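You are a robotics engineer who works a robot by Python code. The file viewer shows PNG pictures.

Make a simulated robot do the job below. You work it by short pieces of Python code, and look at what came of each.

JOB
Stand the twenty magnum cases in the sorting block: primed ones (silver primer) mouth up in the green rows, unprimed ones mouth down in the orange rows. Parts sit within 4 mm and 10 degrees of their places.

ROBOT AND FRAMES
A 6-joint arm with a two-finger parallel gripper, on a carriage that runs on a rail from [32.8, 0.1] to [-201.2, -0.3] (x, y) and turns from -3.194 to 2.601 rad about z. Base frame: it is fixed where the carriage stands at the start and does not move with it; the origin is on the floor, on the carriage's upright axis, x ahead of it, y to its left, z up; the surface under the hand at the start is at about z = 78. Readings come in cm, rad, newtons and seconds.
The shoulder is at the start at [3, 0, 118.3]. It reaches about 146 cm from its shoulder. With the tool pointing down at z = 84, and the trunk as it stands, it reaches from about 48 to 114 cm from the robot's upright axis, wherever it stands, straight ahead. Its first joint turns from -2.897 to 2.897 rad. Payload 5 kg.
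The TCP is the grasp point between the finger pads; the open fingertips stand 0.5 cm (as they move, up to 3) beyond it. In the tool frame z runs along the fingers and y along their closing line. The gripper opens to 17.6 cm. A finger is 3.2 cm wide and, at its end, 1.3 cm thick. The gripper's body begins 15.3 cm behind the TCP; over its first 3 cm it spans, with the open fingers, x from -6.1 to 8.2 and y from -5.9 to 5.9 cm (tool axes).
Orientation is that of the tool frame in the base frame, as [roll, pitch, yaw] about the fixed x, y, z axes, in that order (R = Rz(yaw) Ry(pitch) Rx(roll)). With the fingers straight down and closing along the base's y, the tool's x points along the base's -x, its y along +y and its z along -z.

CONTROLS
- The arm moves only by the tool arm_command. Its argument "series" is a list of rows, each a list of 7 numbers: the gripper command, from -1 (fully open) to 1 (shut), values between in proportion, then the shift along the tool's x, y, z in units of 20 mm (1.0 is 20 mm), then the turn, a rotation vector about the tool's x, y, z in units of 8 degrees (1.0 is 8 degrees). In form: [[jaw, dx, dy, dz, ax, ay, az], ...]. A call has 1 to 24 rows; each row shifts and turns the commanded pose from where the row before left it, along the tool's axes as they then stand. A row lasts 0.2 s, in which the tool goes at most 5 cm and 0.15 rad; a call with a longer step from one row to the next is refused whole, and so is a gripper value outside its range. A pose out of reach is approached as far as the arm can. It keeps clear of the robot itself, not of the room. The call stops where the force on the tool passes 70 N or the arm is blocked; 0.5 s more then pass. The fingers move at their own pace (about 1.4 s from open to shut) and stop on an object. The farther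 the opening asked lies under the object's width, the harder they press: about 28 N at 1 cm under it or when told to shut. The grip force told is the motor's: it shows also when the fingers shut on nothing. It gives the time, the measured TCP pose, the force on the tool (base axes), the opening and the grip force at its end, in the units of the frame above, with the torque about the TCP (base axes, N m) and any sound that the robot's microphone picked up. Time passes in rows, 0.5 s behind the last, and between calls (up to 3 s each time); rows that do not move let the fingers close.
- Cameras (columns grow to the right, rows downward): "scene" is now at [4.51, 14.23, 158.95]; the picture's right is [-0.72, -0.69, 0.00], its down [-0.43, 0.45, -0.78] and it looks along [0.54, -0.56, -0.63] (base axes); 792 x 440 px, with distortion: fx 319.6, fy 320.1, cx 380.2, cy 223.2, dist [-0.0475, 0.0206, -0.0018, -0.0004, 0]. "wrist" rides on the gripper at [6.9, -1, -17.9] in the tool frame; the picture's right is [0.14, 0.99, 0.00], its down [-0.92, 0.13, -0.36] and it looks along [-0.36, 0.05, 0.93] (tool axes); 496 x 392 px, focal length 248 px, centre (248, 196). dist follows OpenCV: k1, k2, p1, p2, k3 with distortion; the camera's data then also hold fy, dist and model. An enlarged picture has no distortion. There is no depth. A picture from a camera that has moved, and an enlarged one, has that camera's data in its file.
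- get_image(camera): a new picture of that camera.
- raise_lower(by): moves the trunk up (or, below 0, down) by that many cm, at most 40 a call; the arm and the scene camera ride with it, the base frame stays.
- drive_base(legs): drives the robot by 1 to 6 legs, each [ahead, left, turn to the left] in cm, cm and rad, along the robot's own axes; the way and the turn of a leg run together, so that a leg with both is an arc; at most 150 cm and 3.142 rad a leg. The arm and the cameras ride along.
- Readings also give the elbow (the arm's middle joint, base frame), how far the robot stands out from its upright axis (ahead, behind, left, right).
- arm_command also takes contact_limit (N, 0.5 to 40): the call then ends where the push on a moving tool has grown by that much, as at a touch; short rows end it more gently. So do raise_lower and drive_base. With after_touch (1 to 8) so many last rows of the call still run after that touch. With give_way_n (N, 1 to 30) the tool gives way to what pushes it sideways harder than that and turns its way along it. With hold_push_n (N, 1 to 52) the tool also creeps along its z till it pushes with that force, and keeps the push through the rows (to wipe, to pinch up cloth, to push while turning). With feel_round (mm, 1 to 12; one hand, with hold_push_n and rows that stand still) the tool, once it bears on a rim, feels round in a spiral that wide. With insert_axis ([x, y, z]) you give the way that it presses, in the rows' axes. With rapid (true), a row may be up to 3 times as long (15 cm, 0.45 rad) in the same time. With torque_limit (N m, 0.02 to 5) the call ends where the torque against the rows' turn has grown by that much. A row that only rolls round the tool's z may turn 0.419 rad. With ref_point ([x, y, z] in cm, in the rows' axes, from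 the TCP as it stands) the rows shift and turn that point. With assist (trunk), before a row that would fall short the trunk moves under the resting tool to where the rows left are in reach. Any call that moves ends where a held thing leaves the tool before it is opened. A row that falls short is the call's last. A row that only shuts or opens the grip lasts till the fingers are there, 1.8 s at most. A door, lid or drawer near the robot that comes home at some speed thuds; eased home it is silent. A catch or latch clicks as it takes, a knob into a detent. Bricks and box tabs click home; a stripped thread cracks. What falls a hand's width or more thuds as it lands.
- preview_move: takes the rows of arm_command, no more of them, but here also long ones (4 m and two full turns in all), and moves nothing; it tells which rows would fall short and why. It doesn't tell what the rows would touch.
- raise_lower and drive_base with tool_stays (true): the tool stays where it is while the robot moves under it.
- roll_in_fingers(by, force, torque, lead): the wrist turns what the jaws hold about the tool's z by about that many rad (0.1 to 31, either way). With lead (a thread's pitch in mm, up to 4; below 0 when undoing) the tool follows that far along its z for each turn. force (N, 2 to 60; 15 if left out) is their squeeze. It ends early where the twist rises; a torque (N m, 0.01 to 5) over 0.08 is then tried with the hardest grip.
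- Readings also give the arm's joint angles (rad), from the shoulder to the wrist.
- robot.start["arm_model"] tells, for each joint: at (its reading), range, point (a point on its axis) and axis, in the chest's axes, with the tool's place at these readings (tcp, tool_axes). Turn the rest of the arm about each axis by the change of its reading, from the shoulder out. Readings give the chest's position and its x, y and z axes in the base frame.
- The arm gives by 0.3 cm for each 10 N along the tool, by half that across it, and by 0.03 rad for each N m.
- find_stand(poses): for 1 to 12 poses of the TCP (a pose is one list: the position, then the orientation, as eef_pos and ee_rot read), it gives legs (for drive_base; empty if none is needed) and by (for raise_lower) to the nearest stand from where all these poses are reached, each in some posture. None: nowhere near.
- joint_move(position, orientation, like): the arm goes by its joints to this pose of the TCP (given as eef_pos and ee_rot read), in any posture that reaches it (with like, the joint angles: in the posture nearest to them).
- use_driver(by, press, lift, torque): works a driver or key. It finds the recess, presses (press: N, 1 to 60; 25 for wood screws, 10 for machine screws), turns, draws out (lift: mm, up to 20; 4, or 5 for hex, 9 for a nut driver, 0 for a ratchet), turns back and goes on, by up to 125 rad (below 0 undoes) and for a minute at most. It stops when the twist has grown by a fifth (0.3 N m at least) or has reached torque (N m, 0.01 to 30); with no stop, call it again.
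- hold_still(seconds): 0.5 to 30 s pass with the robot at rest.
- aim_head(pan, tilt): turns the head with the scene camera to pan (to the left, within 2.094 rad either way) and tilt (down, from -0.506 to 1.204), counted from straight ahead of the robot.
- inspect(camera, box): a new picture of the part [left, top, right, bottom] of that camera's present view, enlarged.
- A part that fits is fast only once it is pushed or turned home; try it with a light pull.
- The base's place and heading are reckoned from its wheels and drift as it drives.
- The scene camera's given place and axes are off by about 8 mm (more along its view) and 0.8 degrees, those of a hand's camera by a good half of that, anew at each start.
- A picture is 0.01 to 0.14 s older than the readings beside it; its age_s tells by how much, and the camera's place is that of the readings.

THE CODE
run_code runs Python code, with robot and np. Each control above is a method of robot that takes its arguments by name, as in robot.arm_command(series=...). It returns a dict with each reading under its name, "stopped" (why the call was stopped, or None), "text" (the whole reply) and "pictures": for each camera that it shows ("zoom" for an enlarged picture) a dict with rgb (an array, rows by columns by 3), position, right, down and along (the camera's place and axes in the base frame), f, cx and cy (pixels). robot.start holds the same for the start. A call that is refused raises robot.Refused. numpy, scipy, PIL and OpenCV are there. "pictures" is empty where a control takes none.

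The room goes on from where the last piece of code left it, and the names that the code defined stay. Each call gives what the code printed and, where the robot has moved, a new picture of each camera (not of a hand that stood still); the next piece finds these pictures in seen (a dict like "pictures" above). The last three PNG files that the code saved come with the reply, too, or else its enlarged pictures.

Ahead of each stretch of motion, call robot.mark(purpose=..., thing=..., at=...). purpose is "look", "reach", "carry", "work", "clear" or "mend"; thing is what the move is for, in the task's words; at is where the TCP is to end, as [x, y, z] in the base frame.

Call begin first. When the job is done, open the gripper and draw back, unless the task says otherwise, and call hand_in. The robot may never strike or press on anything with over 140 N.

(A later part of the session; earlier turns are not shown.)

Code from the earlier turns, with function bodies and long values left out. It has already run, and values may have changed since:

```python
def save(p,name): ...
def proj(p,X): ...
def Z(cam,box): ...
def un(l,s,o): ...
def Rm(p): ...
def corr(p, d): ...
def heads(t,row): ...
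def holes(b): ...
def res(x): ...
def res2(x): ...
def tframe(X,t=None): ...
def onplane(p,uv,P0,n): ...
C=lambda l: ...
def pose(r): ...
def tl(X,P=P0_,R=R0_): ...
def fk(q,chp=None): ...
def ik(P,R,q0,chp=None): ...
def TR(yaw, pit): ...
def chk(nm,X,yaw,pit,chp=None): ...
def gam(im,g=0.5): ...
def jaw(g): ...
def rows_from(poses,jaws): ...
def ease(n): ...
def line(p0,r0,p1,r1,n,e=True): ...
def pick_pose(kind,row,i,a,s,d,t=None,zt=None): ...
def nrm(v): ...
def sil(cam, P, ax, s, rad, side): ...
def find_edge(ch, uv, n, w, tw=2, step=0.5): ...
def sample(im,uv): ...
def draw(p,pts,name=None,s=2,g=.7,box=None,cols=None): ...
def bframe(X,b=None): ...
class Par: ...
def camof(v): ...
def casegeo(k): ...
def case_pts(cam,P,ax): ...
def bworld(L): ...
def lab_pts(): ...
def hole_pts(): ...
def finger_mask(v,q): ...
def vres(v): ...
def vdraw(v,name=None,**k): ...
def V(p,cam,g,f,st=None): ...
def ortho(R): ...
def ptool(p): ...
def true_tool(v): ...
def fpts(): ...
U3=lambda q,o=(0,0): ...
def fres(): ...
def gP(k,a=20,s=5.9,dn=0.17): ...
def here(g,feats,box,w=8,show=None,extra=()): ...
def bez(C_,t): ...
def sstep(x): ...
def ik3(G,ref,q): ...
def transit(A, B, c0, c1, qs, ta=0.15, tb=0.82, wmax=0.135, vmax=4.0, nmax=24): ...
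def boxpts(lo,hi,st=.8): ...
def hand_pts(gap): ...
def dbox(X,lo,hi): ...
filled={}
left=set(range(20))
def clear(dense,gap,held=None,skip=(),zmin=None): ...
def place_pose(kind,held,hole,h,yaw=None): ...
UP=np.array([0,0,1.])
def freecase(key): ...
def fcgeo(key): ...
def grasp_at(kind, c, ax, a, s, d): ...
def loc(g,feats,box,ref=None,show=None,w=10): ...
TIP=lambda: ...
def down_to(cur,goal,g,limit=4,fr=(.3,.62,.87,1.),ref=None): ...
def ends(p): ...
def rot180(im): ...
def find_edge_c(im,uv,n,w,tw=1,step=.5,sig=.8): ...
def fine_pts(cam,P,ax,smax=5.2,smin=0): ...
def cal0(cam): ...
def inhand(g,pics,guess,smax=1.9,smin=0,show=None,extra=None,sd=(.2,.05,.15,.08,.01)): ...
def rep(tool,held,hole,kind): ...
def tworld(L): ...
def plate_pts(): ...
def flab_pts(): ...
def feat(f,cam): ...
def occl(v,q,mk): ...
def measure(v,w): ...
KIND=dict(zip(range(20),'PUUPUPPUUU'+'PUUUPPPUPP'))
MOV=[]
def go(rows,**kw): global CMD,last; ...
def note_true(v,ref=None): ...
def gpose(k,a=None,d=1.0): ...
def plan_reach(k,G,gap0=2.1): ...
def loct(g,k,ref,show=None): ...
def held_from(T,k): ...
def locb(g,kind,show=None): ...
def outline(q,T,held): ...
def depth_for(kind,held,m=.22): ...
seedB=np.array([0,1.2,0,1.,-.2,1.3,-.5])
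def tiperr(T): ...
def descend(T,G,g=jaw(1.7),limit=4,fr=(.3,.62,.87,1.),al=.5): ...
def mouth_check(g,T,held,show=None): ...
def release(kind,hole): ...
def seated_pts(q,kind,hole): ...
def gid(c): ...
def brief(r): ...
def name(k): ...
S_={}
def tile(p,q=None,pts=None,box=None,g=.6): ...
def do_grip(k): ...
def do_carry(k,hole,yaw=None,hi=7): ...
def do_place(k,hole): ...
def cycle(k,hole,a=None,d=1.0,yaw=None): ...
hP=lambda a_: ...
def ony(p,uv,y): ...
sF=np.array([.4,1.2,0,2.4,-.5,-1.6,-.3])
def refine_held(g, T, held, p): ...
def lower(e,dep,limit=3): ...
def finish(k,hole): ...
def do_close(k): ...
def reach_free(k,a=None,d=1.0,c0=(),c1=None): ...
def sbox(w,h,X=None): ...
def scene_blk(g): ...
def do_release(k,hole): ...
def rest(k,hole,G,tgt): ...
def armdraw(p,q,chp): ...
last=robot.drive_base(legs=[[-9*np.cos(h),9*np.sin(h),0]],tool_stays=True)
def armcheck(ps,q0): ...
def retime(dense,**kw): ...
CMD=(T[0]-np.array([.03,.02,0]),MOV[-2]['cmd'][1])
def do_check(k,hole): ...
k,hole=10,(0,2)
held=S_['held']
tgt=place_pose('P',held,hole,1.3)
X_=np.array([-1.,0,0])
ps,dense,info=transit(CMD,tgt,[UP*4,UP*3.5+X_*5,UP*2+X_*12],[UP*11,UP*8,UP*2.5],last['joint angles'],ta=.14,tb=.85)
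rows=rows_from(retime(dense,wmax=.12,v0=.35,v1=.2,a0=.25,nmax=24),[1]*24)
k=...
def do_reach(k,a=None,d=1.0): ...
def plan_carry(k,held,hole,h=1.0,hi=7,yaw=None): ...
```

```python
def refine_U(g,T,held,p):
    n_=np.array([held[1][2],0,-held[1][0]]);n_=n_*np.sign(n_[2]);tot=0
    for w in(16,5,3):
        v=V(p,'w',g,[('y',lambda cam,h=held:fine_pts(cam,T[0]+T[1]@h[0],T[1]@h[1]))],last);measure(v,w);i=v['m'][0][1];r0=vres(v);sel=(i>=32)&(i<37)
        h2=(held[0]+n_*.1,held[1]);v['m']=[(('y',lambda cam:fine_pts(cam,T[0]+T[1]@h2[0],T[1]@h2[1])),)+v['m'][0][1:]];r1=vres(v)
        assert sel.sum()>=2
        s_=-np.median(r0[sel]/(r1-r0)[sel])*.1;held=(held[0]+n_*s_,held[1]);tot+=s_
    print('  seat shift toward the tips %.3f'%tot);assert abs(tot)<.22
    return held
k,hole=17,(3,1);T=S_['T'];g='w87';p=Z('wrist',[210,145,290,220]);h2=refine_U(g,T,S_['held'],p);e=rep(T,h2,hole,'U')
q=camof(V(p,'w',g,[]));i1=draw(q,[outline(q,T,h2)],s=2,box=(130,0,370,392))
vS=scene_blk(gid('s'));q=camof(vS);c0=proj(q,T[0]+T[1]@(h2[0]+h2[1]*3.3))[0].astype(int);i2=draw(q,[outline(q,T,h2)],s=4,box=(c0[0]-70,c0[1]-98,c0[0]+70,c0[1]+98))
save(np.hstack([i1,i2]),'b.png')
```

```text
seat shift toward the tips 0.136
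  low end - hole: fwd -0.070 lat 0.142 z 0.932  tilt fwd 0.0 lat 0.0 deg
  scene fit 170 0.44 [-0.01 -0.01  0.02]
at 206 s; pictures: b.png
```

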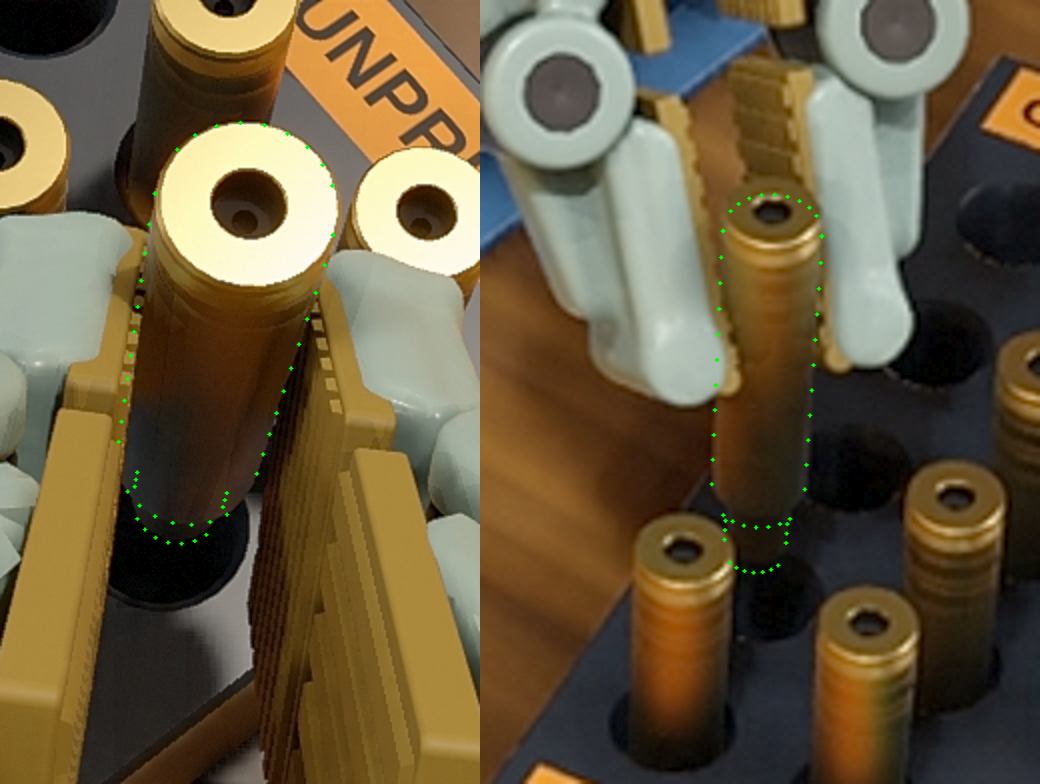

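```python
S_['held']=((S_['held'][0]+h2[0])/2,h2[1]);S_['e']=rep(T,S_['held'],hole,'U');finish(k,hole)
def do_check(k,hole):
    kind=KIND[k];held=S_['held'];g=gid('w');T,vs_=locb(g,kind)
    p=Z('wrist',[205,135,295,245] if kind=='P' else [210,145,290,220]);q=camof(V(p,'w',g,[]));S_['tiles'].append(tile(p,q,[outline(q,T,held)[::2]],(130,0,370,392)))
    S_['T']=T
    if kind=='P':
        h2=refine_held(g,T,held,p);assert np.linalg.norm(h2[0]-held[0])<.2;S_['held']=held=h2;S_['e']=e=rep(T,held,hole,kind)
        d=mouth_check(gid('s'),T,held);S_['d']=d;assert np.linalg.norm(d)<.2
        e[:2]+=(.7*d[0]*nrm(T[1][:,2]*[1,1,0]))[:2]
    else:
        h2=refine_U(g,T,held,p);S_['held']=held=((held[0]+h2[0])/2,held[1]);S_['e']=e=rep(T,held,hole,kind)
    assert np.linalg.norm(e[:2])<.45
```

```text
low end - hole: fwd -0.138 lat 0.142 z 0.932  tilt fwd 0.0 lat 0.0 deg
  207.9 F [0.5, -0.4, -0.3] gap 1.36 27.4 q4,6 0.984 1.504  []
w89 [(81, 0.3), (52, 0.3)] [ 0.037 -0.071  0.025] sd [0.03 0.03 0.03]
  true-cmd tip [ 0.09 -0.   -0.11] rot [ 0.003 -0.002 -0.004]
  low end - hole: fwd 0.043 lat -0.012 z -2.064  tilt fwd 0.0 lat 0.0 deg
  208.4 F [0.2, -0.9, -0.3] gap 2.11 0.0 q4,6 0.986 1.503  []
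at 209 s; pictures: scene, wrist, a.png
```

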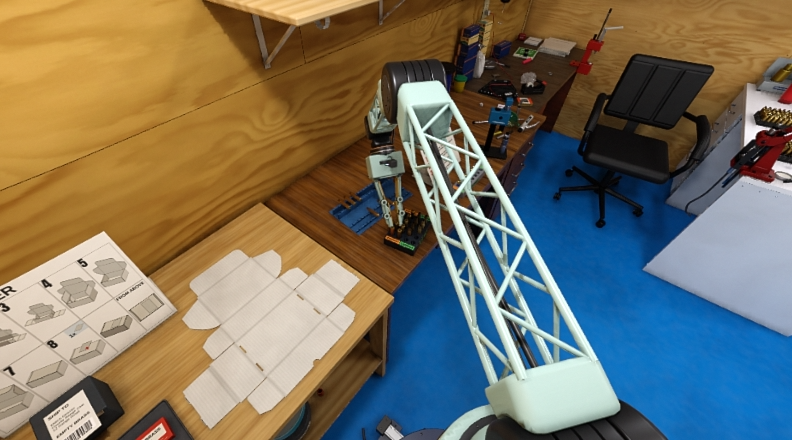

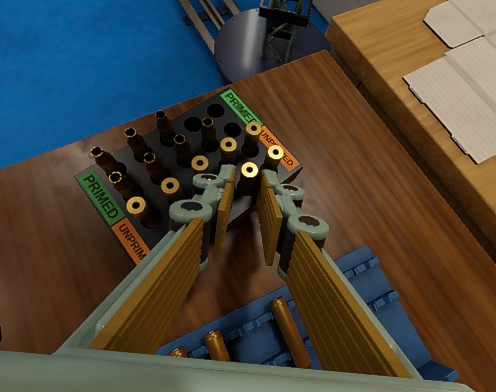

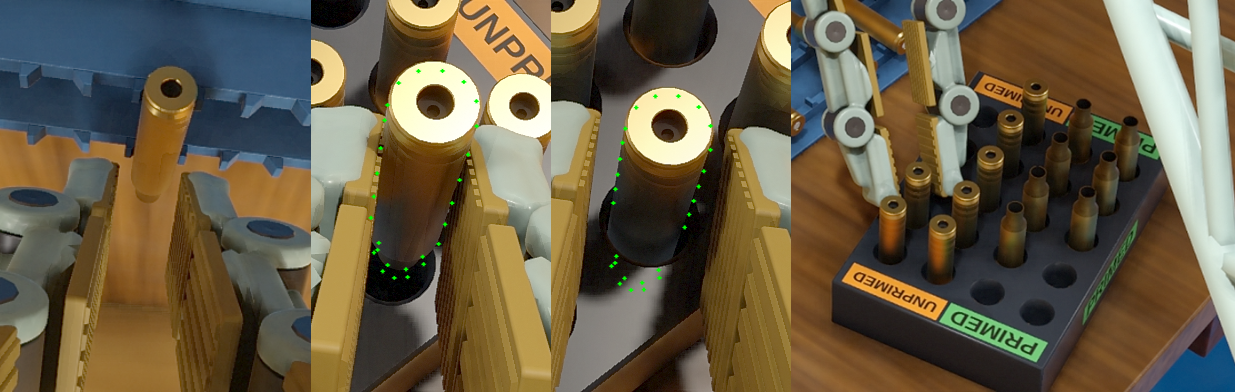

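```python
cycle(6,(1,0),a=25,d=.97)
```

```text
reach 6 P [(0.19, 'fing', 'block', 0), (0.21, 'fing', 'h22', 0), (0.22, 'fing', 'h30', 0)] [(1.78, 'fing', 'h31', 0), (1.87, 'fing', 'c5', 60)]
  shelf, j4, j6, j4min: (8.1, 0.99, 1.56, 0.74)
  211.5 F [0.2, -0.9, -0.4] gap 1.75 0.1 q4,6 0.728 1.391  []
w90 [(64, 0.53), (123, 0.5), (34, 0.66)] [ 0.027 -0.003 -0.047] sd [0.02 0.03 0.02]
  true-cmd tip [-0.08  0.1  -0.14] rot [ 0.005  0.003 -0.005] | off target: along -0.09 lateral 0.097 z -0.14
  212.9 F [-0.3, -0.2, -0.6] gap 1.75 0.1 q4,6 0.7 1.389  []
w91 [(59, 0.56), (106, 0.64), (28, 0.8)] [0.01  0.065 0.05 ] sd [0.02 0.03 0.02]
  true-cmd tip [-0.04 -0.05 -0.02] rot [ 0.005  0.003 -0.006] | off target: along -0.01 lateral -0.093 z 0.04
  213.4 F [0.0, 0.7, -0.1] gap 1.31 27.6 q4,6 0.702 1.388  []
carry 6 P (1, 0) [(1.15, 'case', 'h11', 55), (1.19, 'case', 'h20', 56), (1.34, 'fing', 'h11', 64)]
  shelf, j4, j6, j4min: (7.8, 2.46, 1.73, 0.71)
  at hole [(0.17, 'fing', 'block', 3), (0.34, 'fing', 'h11', 3), (0.34, 'fing', 'h20', 3)]
  218.5 F [-0.7, -0.9, -0.4] gap 1.31 27.7 q4,6 2.435 -1.735  []
w92 [(100, 0.42), (125, 0.39)] [ 0.097 -0.004 -0.044] sd [0.03 0.02 0.04]
  true-cmd tip [0.   0.04 0.16] rot [ 0.001 -0.001  0.   ]
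  slide 0.006, head edge off -0.4 px
  slide 0.000, head edge off -0.6 px
  low end - hole: fwd -0.019 lat 0.038 z 1.464  tilt fwd 0.0 lat -0.0 deg
  scene fit 105 0.5 [-0.    0.01  0.01]
  mouth seen - predicted: fwd 0.079 lat -0.021 (area 509)
  219.9 F [-0.2, 2.2, -1.5] gap 1.31 27.6 q4,6 2.417 -1.74 STOP: stopped in row 5: the force on the tool changed by as much as was asked; the commanded pose now lies on the row's line, as far along as the tool got []
w94 [(92, 0.51), (99, 0.41)] [-0.202  0.116 -0.006] sd [0.03 0.02 0.05]
  true-cmd tip [ 0.08 -0.08  0.18] rot [ 0.     0.002 -0.   ]
  low end - hole: fwd 0.032 lat -0.004 z 0.052  tilt fwd 0.1 lat -0.0 deg
HALT rry(k,hole,yaw);do_place(k,hole)
                                                         ~~~~~~~~^^^^^^^^
  File "code60", line 53, in do_place
    assert not last['stopped'] and e[2]<-dep+.22 and np.linalg.norm(e[:2])<.22 and np.linalg.norm(last['ft_force'])<3.5
           ^^^^^^^^^^^^^^^^^^^^^^^^^^^^^^^^^^^^^^^^^^^^^^^^^^^^^^^^^^^^^^^^^^^^^^^^^^^^^^^^^^^^^^^^^^^^^^^^^^^^^^^^^^^^
AssertionError
at 220 s; pictures: scene, wrist, a.png
```

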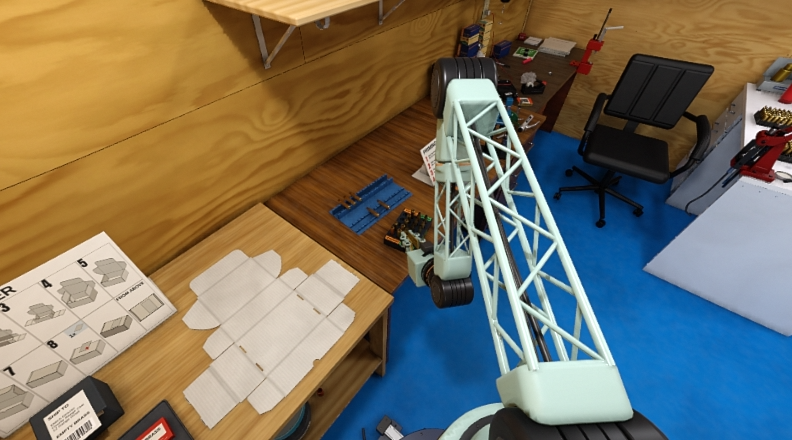

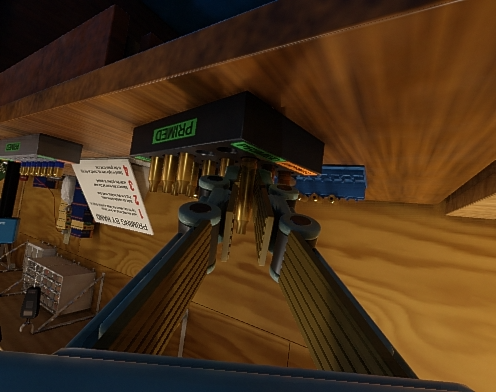

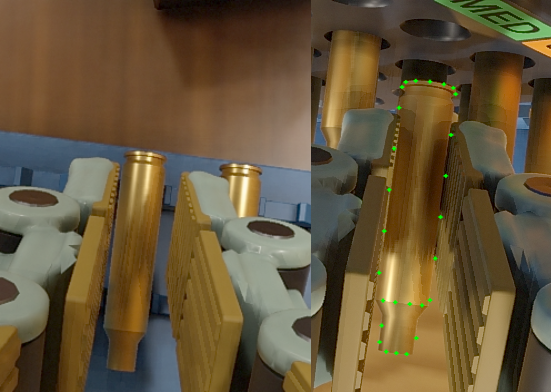

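```python
k,hole=6,(1,0);T=S_['T'];g=S_['g'];p=Z('wrist',[205,135,295,245])
h2=refine_held(g,T,S_['held'],p);d=mouth_check(gid('s'),T,h2);e=rep(T,h2,hole,'P')
Wh=Z('wrist',[222,135,284,184]);q=camof(V(Wh,'w',g,[]));draw(q,[outline(q,T,h2),proj(q,hole_pts()[0])],'c.png',g=.5,box=(80,100,400,300))
```

```text
slide 0.006, head edge off -0.9 px
  slide 0.000, head edge off -0.9 px
  scene fit 114 0.53 [ 0.02 -0.    0.03]
  mouth seen - predicted: fwd 0.105 lat 0.001 (area 495)
  low end - hole: fwd 0.032 lat -0.004 z 0.057  tilt fwd 0.1 lat -0.0 deg
at 220 s; pictures: c.png
```

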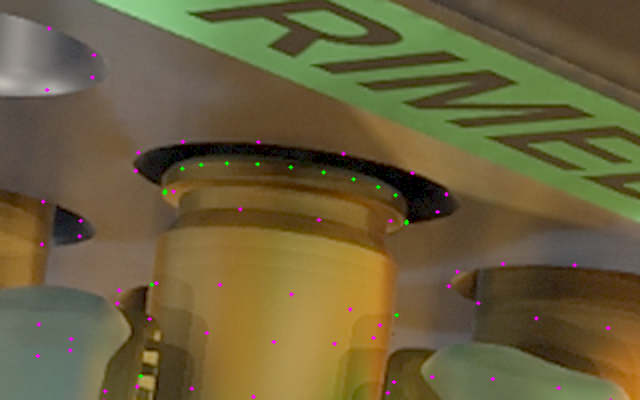

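```python
f_=nrm(T[1][:,2]*[1,1,0]);CMD=(T[0]-np.array([.02,.0,0.03]),MOV[-2]['cmd'][1])
dep=depth_for('P',h2,.17);print(dep);sh_=-f_*.12+T[1][:,1]*.02
ps=[CMD,(CMD[0]+sh_,CMD[1])]+[(CMD[0]+sh_-UP*x*(dep+.04),CMD[1]) for x in(.3,.7,1)]
go(rows_from(ps,[1]*4),contact_limit=3);g=gid('w');T,vs_=locb(g,'P');e=rep(T,h2,hole,'P');S_.update(T=T,e=e,g=g)
if not last['stopped'] and e[2]<-.38: do_release(k,hole);save(np.hstack(S_['tiles'][2:]),'a.png')
```

```text
0.5983875435415975
  221.2 F [0.0, 0.9, 0.2] gap 1.31 27.0 q4,6 2.412 -1.742  []
w96 [(74, 0.48), (92, 0.5)] [-0.086  0.07  -0.036] sd [0.03 0.02 0.05]
  true-cmd tip [-0.09  0.    0.11] rot [-0.     0.     0.002]
  low end - hole: fwd -0.175 lat -0.038 z -0.492  tilt fwd 0.0 lat -0.0 deg
  222.0 F [0.1, -0.1, -0.5] gap 2.12 0.1 q4,6 2.412 -1.744  []
at 222 s; pictures: scene, wrist, a.png
```

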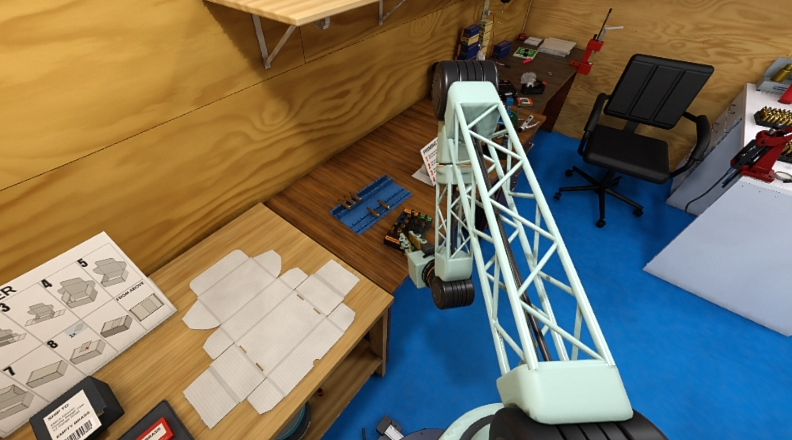

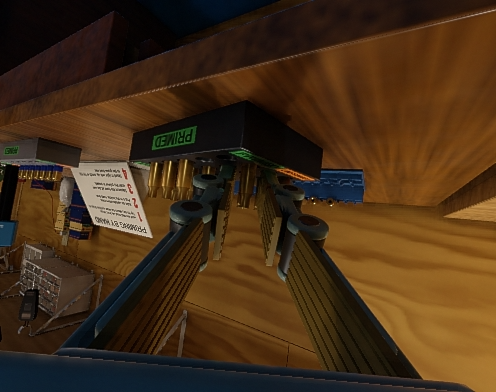

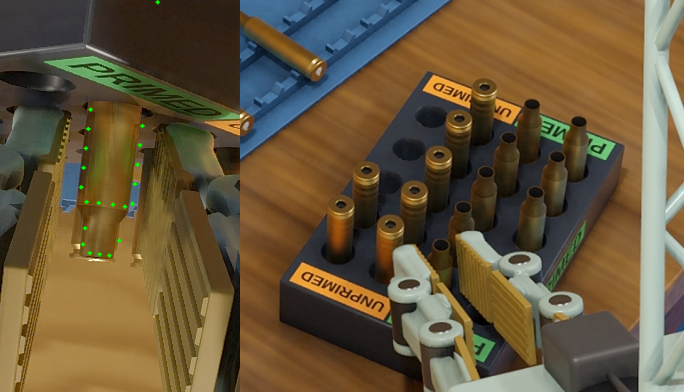

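```python
_do_check=do_check
def do_check(k,hole):
    _do_check(k,hole)
    if KIND[k]=='P': S_['e'][:2]+=((.3*S_['d'][0]+.04)*nrm(S_['T'][1][:,2]*[1,1,0]))[:2]
cycle(13,(3,2),a=50,d=.97)
```

```text
reach 13 U [(0.16, 'fing', 'block', 0), (0.34, 'fing', 'h10', 1), (0.44, 'fing', 'h11', 0)] [(2.07, 'fing', 'c12', 60), (2.07, 'fing', 'h10', 0)]
  shelf, j4, j6, j4min: (19.1, 2.5, 1.79, 1.78)
  225.6 F [-0.1, 0.3, 0.1] gap 1.69 0.1 q4,6 1.775 -0.717  []
w97 [(42, 0.66), (56, 0.74), (42, 0.89)] [-0.003 -0.018  0.101] sd [0.02 0.02 0.03]
  true-cmd tip [ 0.18 -0.08  0.  ] rot [ 0.    -0.003 -0.   ] | off target: along 0.18 lateral -0.062 z 0.00
  227.0 F [-0.1, -0.3, -0.8] gap 1.69 0.0 q4,6 1.761 -0.728  []
w98 [(33, 0.71), (45, 1.04), (26, 0.89)] [0.076 0.049 0.099] sd [0.02 0.02 0.03]
  true-cmd tip [ 0.17 -0.05  0.01] rot [-0.001 -0.002 -0.001] | off target: along 0.06 lateral 0.014 z -0.01
  227.6 F [0.2, -0.2, -0.6] gap 1.3 27.5 q4,6 1.763 -0.728  []
carry 13 U (3, 2) [(1.41, 'case', 'h31', 64), (1.43, 'case', 'h22', 64), (1.83, 'fing', 'h23', 64)]
  shelf, j4, j6, j4min: (5.1, 1.81, 1.58, 0.91)
  at hole [(0.18, 'fing', 'block', 3), (0.3, 'fing', 'h22', 3), (0.3, 'fing', 'h31', 3)]
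  232.6 F [0.1, 0.1, -0.3] gap 1.3 27.8 q4,6 0.906 1.581  []
w99 [(80, 0.26), (59, 0.26)] [-0.008 -0.063  0.057] sd [0.03 0.03 0.04]
  true-cmd tip [-0.08 -0.06 -0.05] rot [ 0.005  0.006 -0.003]
  seat shift toward the tips 0.017
  low end - hole: fwd 0.063 lat -0.090 z 0.950  tilt fwd -0.5 lat 0.0 deg
  234.5 F [-0.4, -0.2, -0.9] gap 1.3 27.8 q4,6 0.883 1.566  []
w100 [(70, 0.3), (43, 0.29)] [-0.01  -0.13   0.001] sd [0.03 0.03 0.03]
  true-cmd tip [-0.05 -0.05 -0.09] rot [ 0.004  0.001 -0.002]
  low end - hole: fwd 0.015 lat -0.028 z -1.972  tilt fwd -0.2 lat 0.0 deg
  235.2 F [0.4, -0.4, 0.4] gap 2.12 0.1 q4,6 0.883 1.564  []
at 235 s; pictures: scene, wrist, a.png
```

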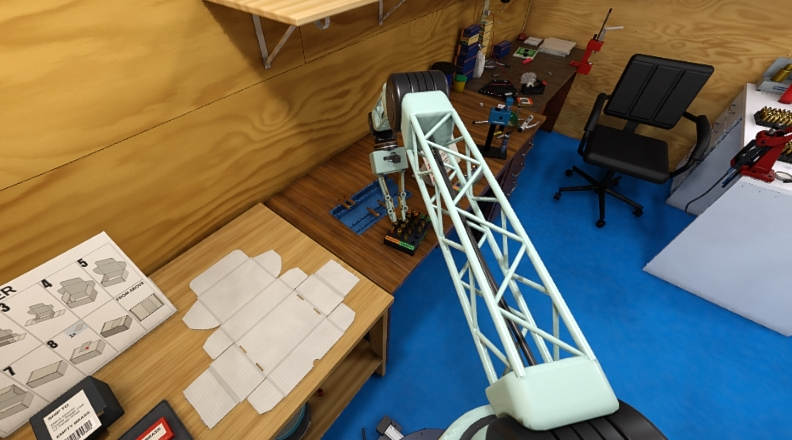

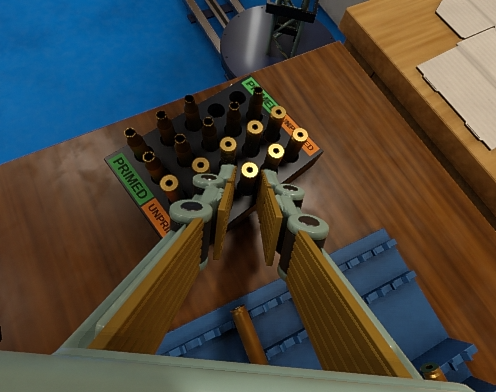

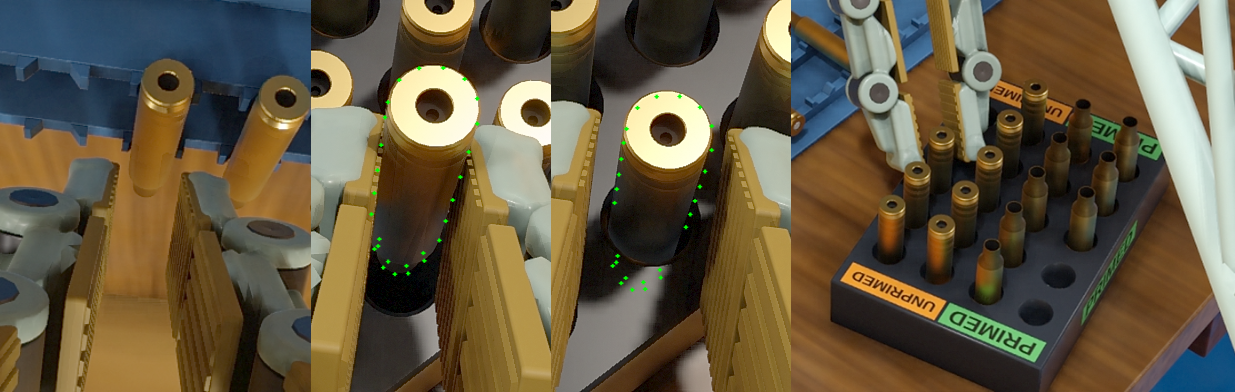

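```python
cycle(5,(0,1),a=26,d=.98)
```

```text
reach 5 P [(0.18, 'fing', 'block', 0), (0.31, 'fing', 'h32', 0), (0.32, 'fing', 'h22', 0)] [(1.81, 'fing', 'h32', 0), (1.99, 'fing', 'c5', 60)]
  shelf, j4, j6, j4min: (7.9, 0.92, 1.61, 0.8)
  238.0 F [0.0, 0.2, -0.1] gap 1.73 0.3 q4,6 0.796 1.368  []
w101 [(83, 0.39), (106, 0.41), (37, 0.67)] [ 0.027 -0.031 -0.102] sd [0.02 0.03 0.02]
  true-cmd tip [-0.19 -0.04 -0.04] rot [ 0.003  0.003 -0.006] | off target: along -0.18 lateral -0.054 z -0.04
  239.3 F [0.8, 0.0, -0.6] gap 1.73 0.1 q4,6 0.768 1.365  []
w102 [(63, 0.5), (80, 0.61), (32, 0.9)] [-0.013 -0.002 -0.06 ] sd [0.02 0.03 0.02]
  true-cmd tip [-0.15 -0.2  -0.04] rot [ 0.004  0.002 -0.007] | off target: along -0.07 lateral -0.169 z -0.03
  240.0 F [0.4, -0.9, -0.1] gap 1.32 27.5 q4,6 0.771 1.361  []
w103 [(52, 0.69), (70, 0.64), (25, 0.7)] [ 0.125 -0.116 -0.122] sd [0.02 0.03 0.02]
  true-cmd tip [-0.09 -0.18 -0.02] rot [0.002 0.002 0.003] | off target: along -0.01 lateral -0.067 z -0.02
carry 5 P (0, 1) [(1.09, 'case', 'h11', 55), (1.27, 'case', 'h02', 57), (1.3, 'fing', 'h10', 63)]
  shelf, j4, j6, j4min: (6.9, 2.44, 1.66, 0.78)
  at hole [(0.17, 'fing', 'block', 3), (0.28, 'fing', 'h02', 2), (0.28, 'fing', 'h11', 2)]
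  245.0 F [-0.2, -0.9, -0.9] gap 1.32 27.9 q4,6 2.416 -1.667  []
w104 [(107, 0.45), (119, 0.42)] [-0.109  0.174  0.036] sd [0.03 0.02 0.04]
  true-cmd tip [-0.07 -0.08  0.03] rot [ 0.001 -0.002  0.004]
  slide 0.008, head edge off -0.5 px
  slide -0.000, head edge off -0.8 px
  low end - hole: fwd -0.008 lat -0.098 z 1.341  tilt fwd -0.1 lat -0.0 deg
  scene fit 128 0.64 [0.04 0.02 0.  ]
  mouth seen - predicted: fwd 0.065 lat 0.009 (area 504)
  246.3 F [0.2, -0.4, -0.2] gap 1.32 27.3 q4,6 2.391 -1.676  []
w106 [(88, 0.37), (91, 0.38)] [-0.09   0.002  0.045] sd [0.03 0.02 0.04]
  true-cmd tip [-0.02 -0.12 -0.01] rot [ 0.    -0.001  0.003]
  low end - hole: fwd -0.077 lat -0.070 z -0.646  tilt fwd -0.0 lat -0.0 deg
  247.1 F [-0.5, 0.3, 0.7] gap 2.11 0.1 q4,6 2.393 -1.674  []
at 247 s; pictures: scene, wrist, a.png
```

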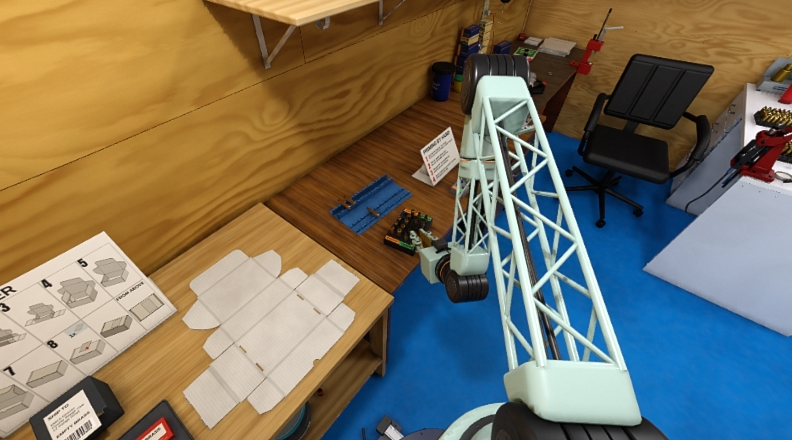

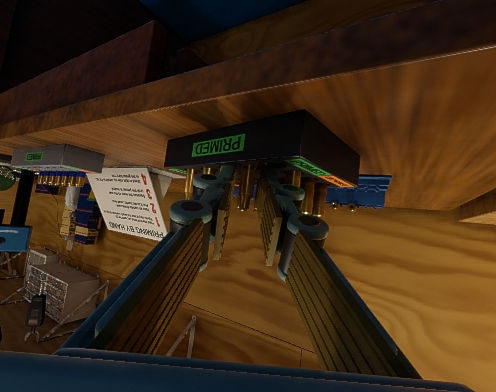

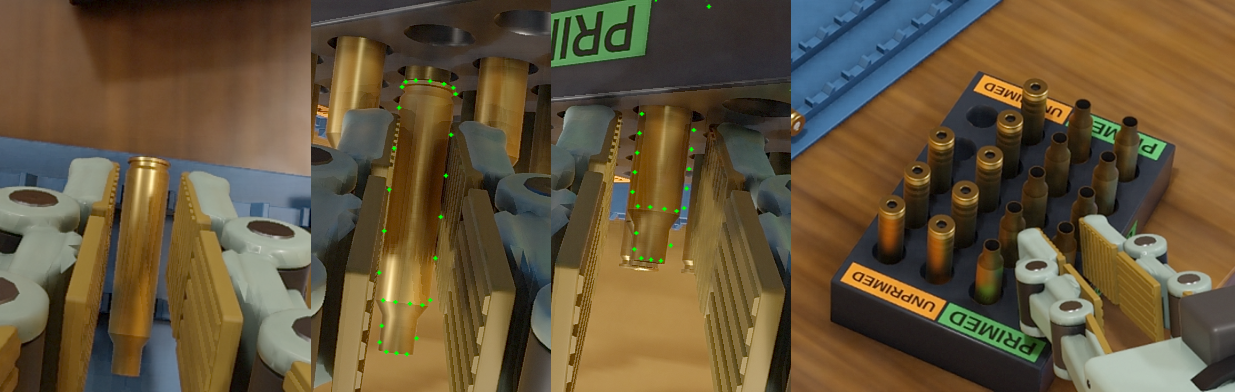

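```python
cycle(12,(3,3),a=52,d=.97)
```

```text
reach 12 U [(0.14, 'fing', 'block', 0), (0.31, 'fing', 'h01', 3), (0.39, 'fing', 'h10', 0)] [(2.03, 'fing', 'h01', 0), (2.07, 'fing', 'c11', 60)]
  shelf, j4, j6, j4min: (18.7, 2.48, 1.72, 1.83)
  250.7 F [0.9, -0.7, -0.1] gap 1.68 0.0 q4,6 1.822 -0.785  []
w107 [(33, 0.75), (41, 0.79), (26, 0.64)] [0.015 0.002 0.075] sd [0.02 0.03 0.04]
  true-cmd tip [ 0.07 -0.35 -0.25] rot [ 0.001 -0.001  0.   ] | off target: along 0.10 lateral -0.344 z -0.25
  252.0 F [0.1, -0.1, 0.2] gap 1.68 0.1 q4,6 1.813 -0.798  []
w108 [(20, 0.89), (28, 0.74), (18, 0.73)] [-0.014  0.086  0.212] sd [0.02 0.02 0.04]
  true-cmd tip [ 0.11 -0.24 -0.15] rot [-0.001  0.001  0.001] | off target: along 0.06 lateral -0.048 z -0.04
  252.6 F [0.5, 0.8, 1.1] gap 1.32 27.6 q4,6 1.813 -0.798  []
carry 12 U (3, 3) [(1.41, 'case', 'h32', 64), (1.43, 'case', 'h23', 64), (1.85, 'fing', 'h24', 64)]
  shelf, j4, j6, j4min: (5.4, 1.86, 1.59, 0.86)
  at hole [(0.18, 'fing', 'block', 3), (0.27, 'fing', 'h23', 3), (0.27, 'fing', 'h32', 3)]
  257.8 F [-0.1, 1.1, -0.2] gap 1.32 27.5 q4,6 0.852 1.585  []
w109 [(86, 0.33), (68, 0.39)] [-0.088 -0.132  0.06 ] sd [0.03 0.03 0.04]
  true-cmd tip [-0.02 -0.13  0.05] rot [ 0.001 -0.001 -0.003]
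  seat shift toward the tips 0.057
  low end - hole: fwd -0.032 lat -0.107 z 1.053  tilt fwd 0.0 lat 0.0 deg
  259.6 F [0.4, -0.2, 0.0] gap 1.32 27.9 q4,6 0.843 1.567 STOP: stopped in row 6: the force on the tool changed by as much as was asked; the commanded pose now lies on the row's line, as far along as the tool got []
w110 [(65, 0.34), (51, 0.31)] [0.059 0.08  0.07 ] sd [0.03 0.03 0.04]
  true-cmd tip [ 0.02 -0.06  0.06] rot [ 0.001 -0.002 -0.001]
  low end - hole: fwd 0.098 lat 0.046 z -1.181  tilt fwd 0.0 lat 0.0 deg
HALT rry(k,hole,yaw);do_place(k,hole)
                                                         ~~~~~~~~^^^^^^^^
  File "code60", line 53, in do_place
    assert not last['stopped'] and e[2]<-dep+.22 and np.linalg.norm(e[:2])<.22 and np.linalg.norm(last['ft_force'])<3.5
           ^^^^^^^^^^^^^^^^^^^^^^^^^^^^^^^^^^^^^^^^^^^^^^^^^^^^^^^^^^^^^^^^^^^^^^^^^^^^^^^^^^^^^^^^^^^^^^^^^^^^^^^^^^^^
AssertionError
at 260 s; pictures: scene, wrist, a.png
```

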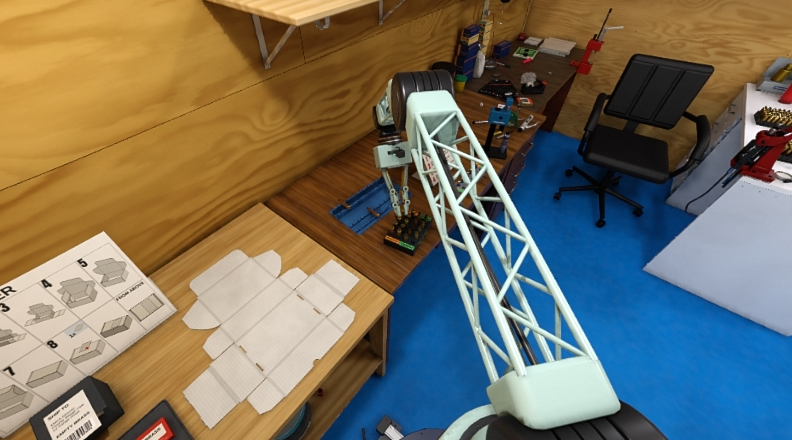

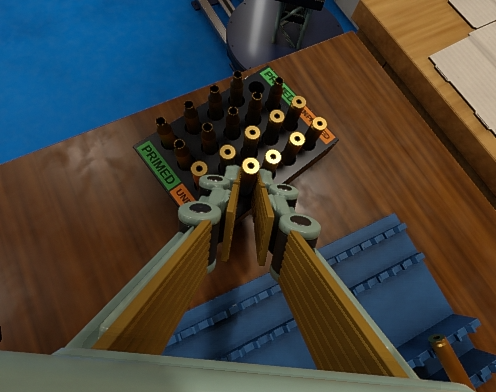

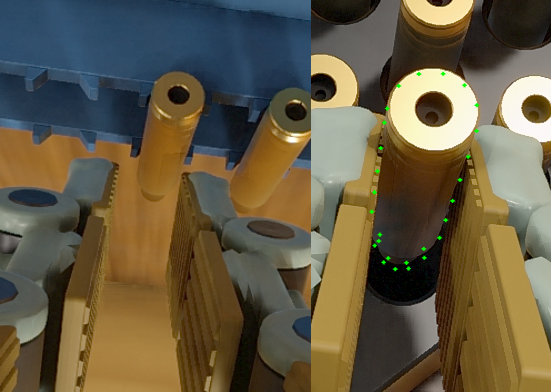

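```python
k,hole=12,(3,3);T=S_['T'];e=S_['e'];held=S_['held'];CMD=(T[0]-np.array([.02,-.04,0.0]),MOV[-2]['cmd'][1])
dep=depth_for('U',held,.17);sh_=np.r_[-e[:2]*.85,0];print(dep,sh_)
ps=[CMD,(CMD[0]+sh_,CMD[1])]+[(CMD[0]+sh_-UP*x*(dep+e[2]),CMD[1]) for x in(.3,.7,1)]
go(rows_from(ps,[1]*4),contact_limit=3);g=gid('w');T,vs_=locb(g,'U');e=rep(T,held,hole,'U');S_.update(T=T,e=e,g=g)
if not last['stopped'] and e[2]<-1.6: do_release(k,hole);save(np.hstack(S_['tiles'][2:]),'a.png')
```

```text
1.9256311123679328 [ 0.045 -0.081  0.   ]
  260.8 F [2.6, 1.3, 0.4] gap 1.32 28.0 q4,6 0.829 1.571  []
w111 [(70, 0.34), (50, 0.39)] [-0.022 -0.068  0.096] sd [0.03 0.03 0.04]
  true-cmd tip [-0.02 -0.09  0.  ] rot [ 0.005 -0.001 -0.004]
  low end - hole: fwd 0.024 lat -0.066 z -1.924  tilt fwd -0.1 lat 0.0 deg
  261.6 F [0.4, 0.3, 0.7] gap 2.1 0.0 q4,6 0.831 1.567  []
at 262 s; pictures: scene, wrist, a.png
```

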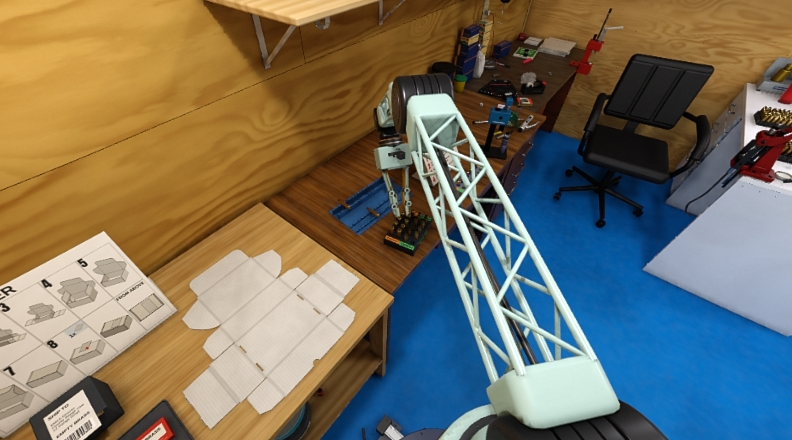

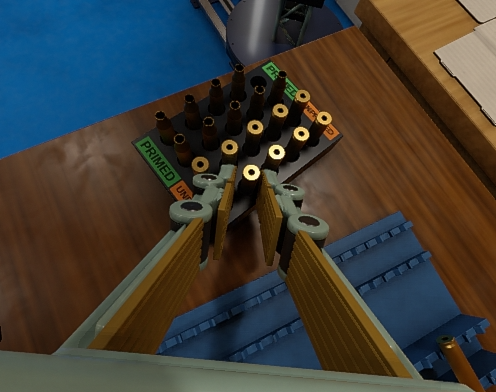

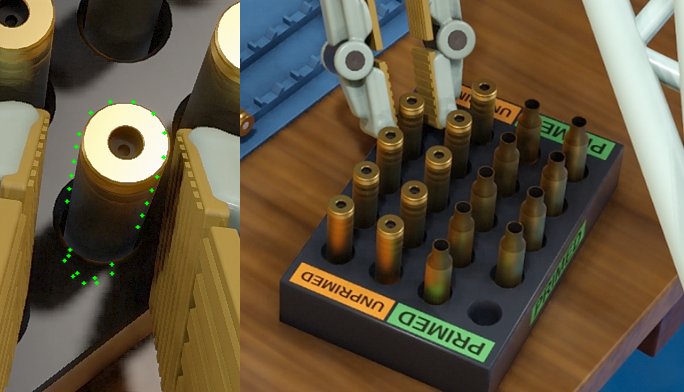

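```python
print(filled, left)
cycle(3,(0,0),a=28,d=.98)
```

```text
{(1, 4): 'P', (2, 0): 'U', (1, 3): 'P', (2, 1): 'U', (1, 2): 'P', (2, 2): 'U', (0, 4): 'P', (2, 3): 'U', (0, 3): 'P', (2, 4): 'U', (1, 1): 'P', (3, 0): 'U', (0, 2): 'P', (3, 1): 'U', (1, 0): 'P', (3, 2): 'U', (0, 1): 'P', (3, 3): 'U'} {3, 11}
reach 3 P [(0.18, 'fing', 'block', 0), (0.24, 'fing', 'h23', 0), (0.24, 'fing', 'h32', 0)] [(1.66, 'fing', 'h33', 0), (1.99, 'fing', 'c3', 60)]
  shelf, j4, j6, j4min: (6.4, 0.93, 1.62, 0.81)
  264.4 F [-1.3, -0.4, -0.1] gap 1.7 0.1 q4,6 0.885 1.353  []
w112 [(77, 0.44), (65, 0.42), (33, 0.64)] [ 0.089 -0.129 -0.024] sd [0.02 0.03 0.02]
  true-cmd tip [ 0.07 -0.06 -0.01] rot [ 0.006  0.002 -0.005] | off target: along 0.08 lateral -0.055 z -0.01
  265.8 F [0.2, 0.8, 0.5] gap 1.7 0.0 q4,6 0.871 1.339  []
w113 [(51, 0.41), (37, 0.48), (28, 0.64)] [ 0.185 -0.086 -0.117] sd [0.02 0.03 0.02]
  true-cmd tip [-0.01 -0.14 -0.02] rot [ 0.002  0.    -0.005] | off target: along -0.05 lateral -0.099 z -0.03
  266.4 F [0.9, 0.9, -0.8] gap 1.31 27.2 q4,6 0.871 1.339  []
carry 3 P (0, 0) [(1.04, 'case', 'h10', 55), (1.32, 'case', 'h01', 57), (1.35, 'fing', 'h01', 64)]
  shelf, j4, j6, j4min: (5.5, 2.49, 1.68, 0.88)
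  at hole [(0.17, 'fing', 'block', 3), (0.27, 'fing', 'h01', 2), (0.27, 'fing', 'h10', 2)]
  271.4 F [-0.4, 0.0, -1.1] gap 1.31 27.2 q4,6 2.463 -1.688  []
w114 [(91, 0.39), (113, 0.32)] [-0.025 -0.007 -0.028] sd [0.03 0.03 0.04]
  true-cmd tip [-0.03 -0.15  0.03] rot [-0.002 -0.003  0.   ]
  slide -0.029, head edge off -2.3 px
  slide -0.000, head edge off -1.2 px
  low end - hole: fwd 0.067 lat -0.139 z 1.299  tilt fwd -0.2 lat -0.0 deg
  scene fit 105 0.37 [0.03 0.   0.05]
  mouth seen - predicted: fwd 0.024 lat 0.012 (area 510)
  272.7 F [0.4, 1.3, -0.6] gap 1.31 27.6 q4,6 2.44 -1.698  []
w116 [(63, 0.24), (68, 0.3)] [-0.044 -0.024  0.003] sd [0.03 0.03 0.06]
  true-cmd tip [-0.05 -0.17  0.03] rot [-0.001 -0.001  0.   ]
  low end - hole: fwd -0.068 lat -0.102 z -0.622  tilt fwd -0.1 lat -0.0 deg
  273.5 F [-0.4, 0.2, 0.0] gap 2.14 0.0 q4,6 2.44 -1.696  []
at 274 s; pictures: scene, wrist, a.png
```

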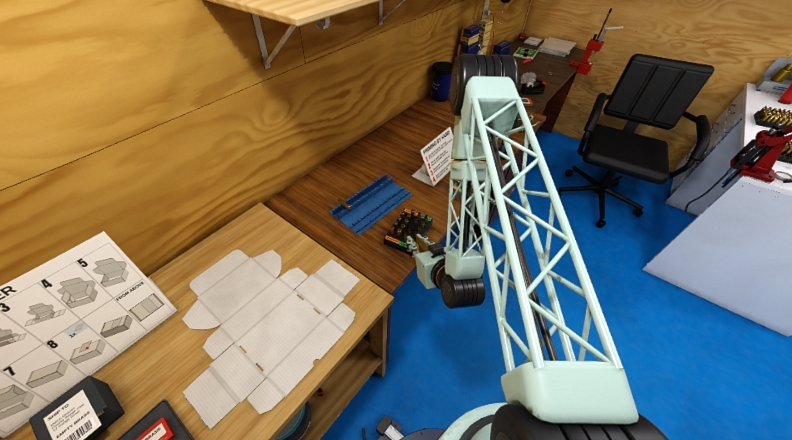

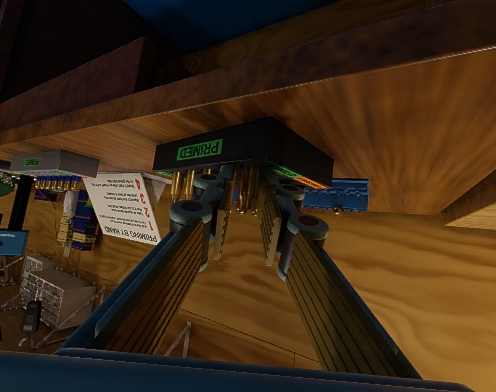

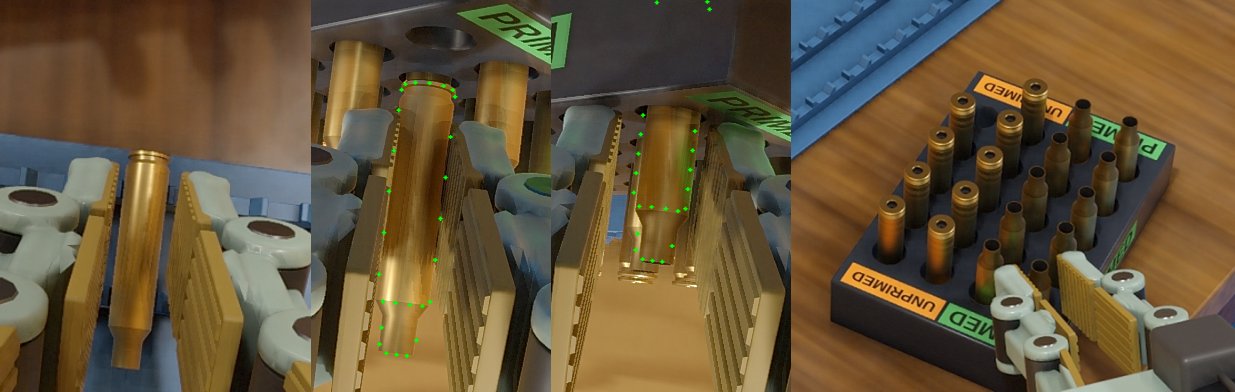

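```python
import inspect as _i
print(filled, left, KIND[11])
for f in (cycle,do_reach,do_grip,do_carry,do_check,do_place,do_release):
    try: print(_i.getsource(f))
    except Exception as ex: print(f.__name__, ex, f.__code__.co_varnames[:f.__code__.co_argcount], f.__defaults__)
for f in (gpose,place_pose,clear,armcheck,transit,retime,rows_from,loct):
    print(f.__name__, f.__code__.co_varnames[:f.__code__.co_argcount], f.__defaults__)
z=Z('scene',[325,165,415,240])
```

```text
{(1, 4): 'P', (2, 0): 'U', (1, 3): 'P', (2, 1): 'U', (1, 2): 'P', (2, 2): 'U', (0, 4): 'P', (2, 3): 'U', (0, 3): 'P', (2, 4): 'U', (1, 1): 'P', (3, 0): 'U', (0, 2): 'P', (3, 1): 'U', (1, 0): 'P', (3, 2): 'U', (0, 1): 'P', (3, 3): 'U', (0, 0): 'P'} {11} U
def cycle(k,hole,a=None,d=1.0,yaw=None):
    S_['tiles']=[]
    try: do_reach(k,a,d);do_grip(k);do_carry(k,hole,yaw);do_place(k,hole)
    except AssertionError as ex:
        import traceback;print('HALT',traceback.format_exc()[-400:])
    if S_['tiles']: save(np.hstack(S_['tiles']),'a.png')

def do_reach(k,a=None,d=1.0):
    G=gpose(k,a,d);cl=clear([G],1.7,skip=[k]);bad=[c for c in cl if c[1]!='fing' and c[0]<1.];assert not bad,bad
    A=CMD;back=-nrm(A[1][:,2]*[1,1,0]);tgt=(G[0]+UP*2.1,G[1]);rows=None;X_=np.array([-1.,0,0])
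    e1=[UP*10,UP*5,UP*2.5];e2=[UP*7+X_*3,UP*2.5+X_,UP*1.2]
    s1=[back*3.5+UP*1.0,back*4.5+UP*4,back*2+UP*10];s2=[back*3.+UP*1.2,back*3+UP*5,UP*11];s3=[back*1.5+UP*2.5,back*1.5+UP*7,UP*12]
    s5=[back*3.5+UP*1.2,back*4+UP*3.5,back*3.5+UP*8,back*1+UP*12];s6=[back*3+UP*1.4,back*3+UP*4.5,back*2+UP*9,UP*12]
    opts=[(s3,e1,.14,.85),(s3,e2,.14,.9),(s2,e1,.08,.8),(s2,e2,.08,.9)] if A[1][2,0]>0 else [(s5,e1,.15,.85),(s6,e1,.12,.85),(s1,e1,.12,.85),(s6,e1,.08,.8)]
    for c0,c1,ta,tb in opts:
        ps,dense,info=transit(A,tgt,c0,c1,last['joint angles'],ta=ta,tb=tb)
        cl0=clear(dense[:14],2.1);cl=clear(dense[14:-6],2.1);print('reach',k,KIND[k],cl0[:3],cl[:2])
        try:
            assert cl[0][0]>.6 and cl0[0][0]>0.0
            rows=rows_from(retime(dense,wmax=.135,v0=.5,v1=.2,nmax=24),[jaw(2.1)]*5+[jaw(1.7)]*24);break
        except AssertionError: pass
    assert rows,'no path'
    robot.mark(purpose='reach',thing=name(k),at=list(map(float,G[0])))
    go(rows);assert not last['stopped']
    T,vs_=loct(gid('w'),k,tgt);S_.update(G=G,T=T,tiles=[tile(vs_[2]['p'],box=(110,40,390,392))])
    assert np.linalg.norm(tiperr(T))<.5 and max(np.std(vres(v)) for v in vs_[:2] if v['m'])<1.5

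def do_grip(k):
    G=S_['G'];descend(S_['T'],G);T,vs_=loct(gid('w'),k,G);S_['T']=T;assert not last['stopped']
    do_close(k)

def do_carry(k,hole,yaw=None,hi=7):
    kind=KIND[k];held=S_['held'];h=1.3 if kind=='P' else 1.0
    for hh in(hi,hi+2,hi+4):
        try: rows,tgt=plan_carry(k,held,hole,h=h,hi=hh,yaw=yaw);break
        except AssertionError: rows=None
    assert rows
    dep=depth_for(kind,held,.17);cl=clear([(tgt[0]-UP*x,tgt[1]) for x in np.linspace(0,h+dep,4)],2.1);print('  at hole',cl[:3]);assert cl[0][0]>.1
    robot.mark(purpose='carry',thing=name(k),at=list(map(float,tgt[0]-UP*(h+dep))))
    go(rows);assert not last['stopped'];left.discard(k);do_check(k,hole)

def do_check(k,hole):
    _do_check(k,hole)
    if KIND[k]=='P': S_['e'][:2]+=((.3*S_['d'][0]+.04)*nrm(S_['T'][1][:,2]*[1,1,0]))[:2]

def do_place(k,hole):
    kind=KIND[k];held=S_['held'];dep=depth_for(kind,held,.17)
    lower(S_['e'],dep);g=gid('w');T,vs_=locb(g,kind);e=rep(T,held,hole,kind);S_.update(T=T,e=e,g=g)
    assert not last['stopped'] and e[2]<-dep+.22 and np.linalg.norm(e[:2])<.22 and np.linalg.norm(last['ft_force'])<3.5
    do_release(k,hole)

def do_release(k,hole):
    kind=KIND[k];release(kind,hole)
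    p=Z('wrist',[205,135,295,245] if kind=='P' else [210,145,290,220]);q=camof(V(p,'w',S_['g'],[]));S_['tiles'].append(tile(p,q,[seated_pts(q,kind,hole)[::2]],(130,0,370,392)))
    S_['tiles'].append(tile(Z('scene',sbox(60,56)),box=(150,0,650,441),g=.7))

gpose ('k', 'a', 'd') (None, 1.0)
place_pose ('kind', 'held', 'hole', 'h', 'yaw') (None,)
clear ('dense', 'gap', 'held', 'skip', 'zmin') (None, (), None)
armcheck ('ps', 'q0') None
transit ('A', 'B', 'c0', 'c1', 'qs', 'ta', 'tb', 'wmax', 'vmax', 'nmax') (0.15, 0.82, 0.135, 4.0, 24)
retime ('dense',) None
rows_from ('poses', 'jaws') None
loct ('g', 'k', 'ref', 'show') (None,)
at 274 s; pictures: 606_zoom.png
```

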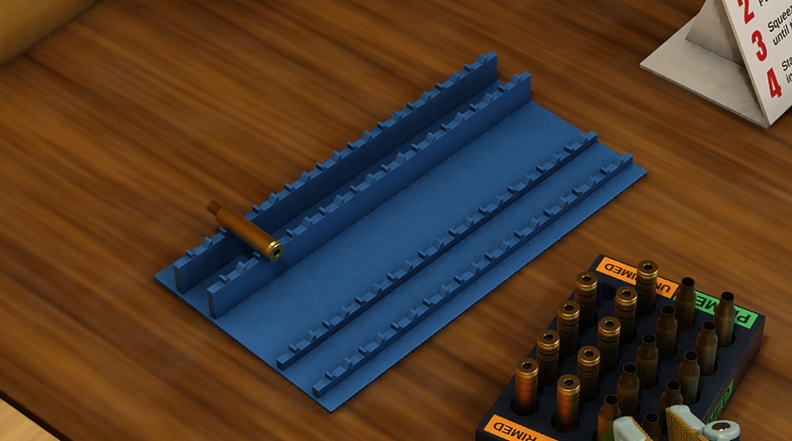

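```python
for a in (45,48,50,52,55,58):
    G=gpose(11,a,.97)
    print(a,np.round(G[0],2),clear([G],1.7,skip=[11])[:3])
z=Z('scene',[345,195,365,215])
```

```text
45 [104.4  -50.03  81.49] [(0.16, 'fing', 'rails1', 0), (2.41, 'fing', 'desk', 0), (5.1, 'cam', 'h31', 0)]
48 [104.31 -50.02  81.44] [(0.17, 'fing', 'rails1', 0), (2.41, 'fing', 'desk', 0), (4.16, 'cam', 'h31', 0)]
50 [104.26 -50.02  81.4 ] [(0.19, 'fing', 'rails1', 0), (2.41, 'fing', 'desk', 0), (3.57, 'cam', 'h31', 0)]
52 [104.21 -50.01  81.36] [(0.22, 'fing', 'rails1', 0), (2.41, 'fing', 'desk', 0), (2.94, 'cam', 'h31', 0)]
55 [104.16 -50.01  81.29] [(0.17, 'fing', 'rails1', 0), (2.06, 'cam', 'h31', 0), (2.1, 'cam', 'h30', 0)]
58 [104.12 -50.    81.21] [(0.12, 'fing', 'rails1', 0), (1.1, 'cam', 'h30', 0), (1.23, 'cam', 'h31', 0)]
at 274 s; pictures: 607_zoom.png
```

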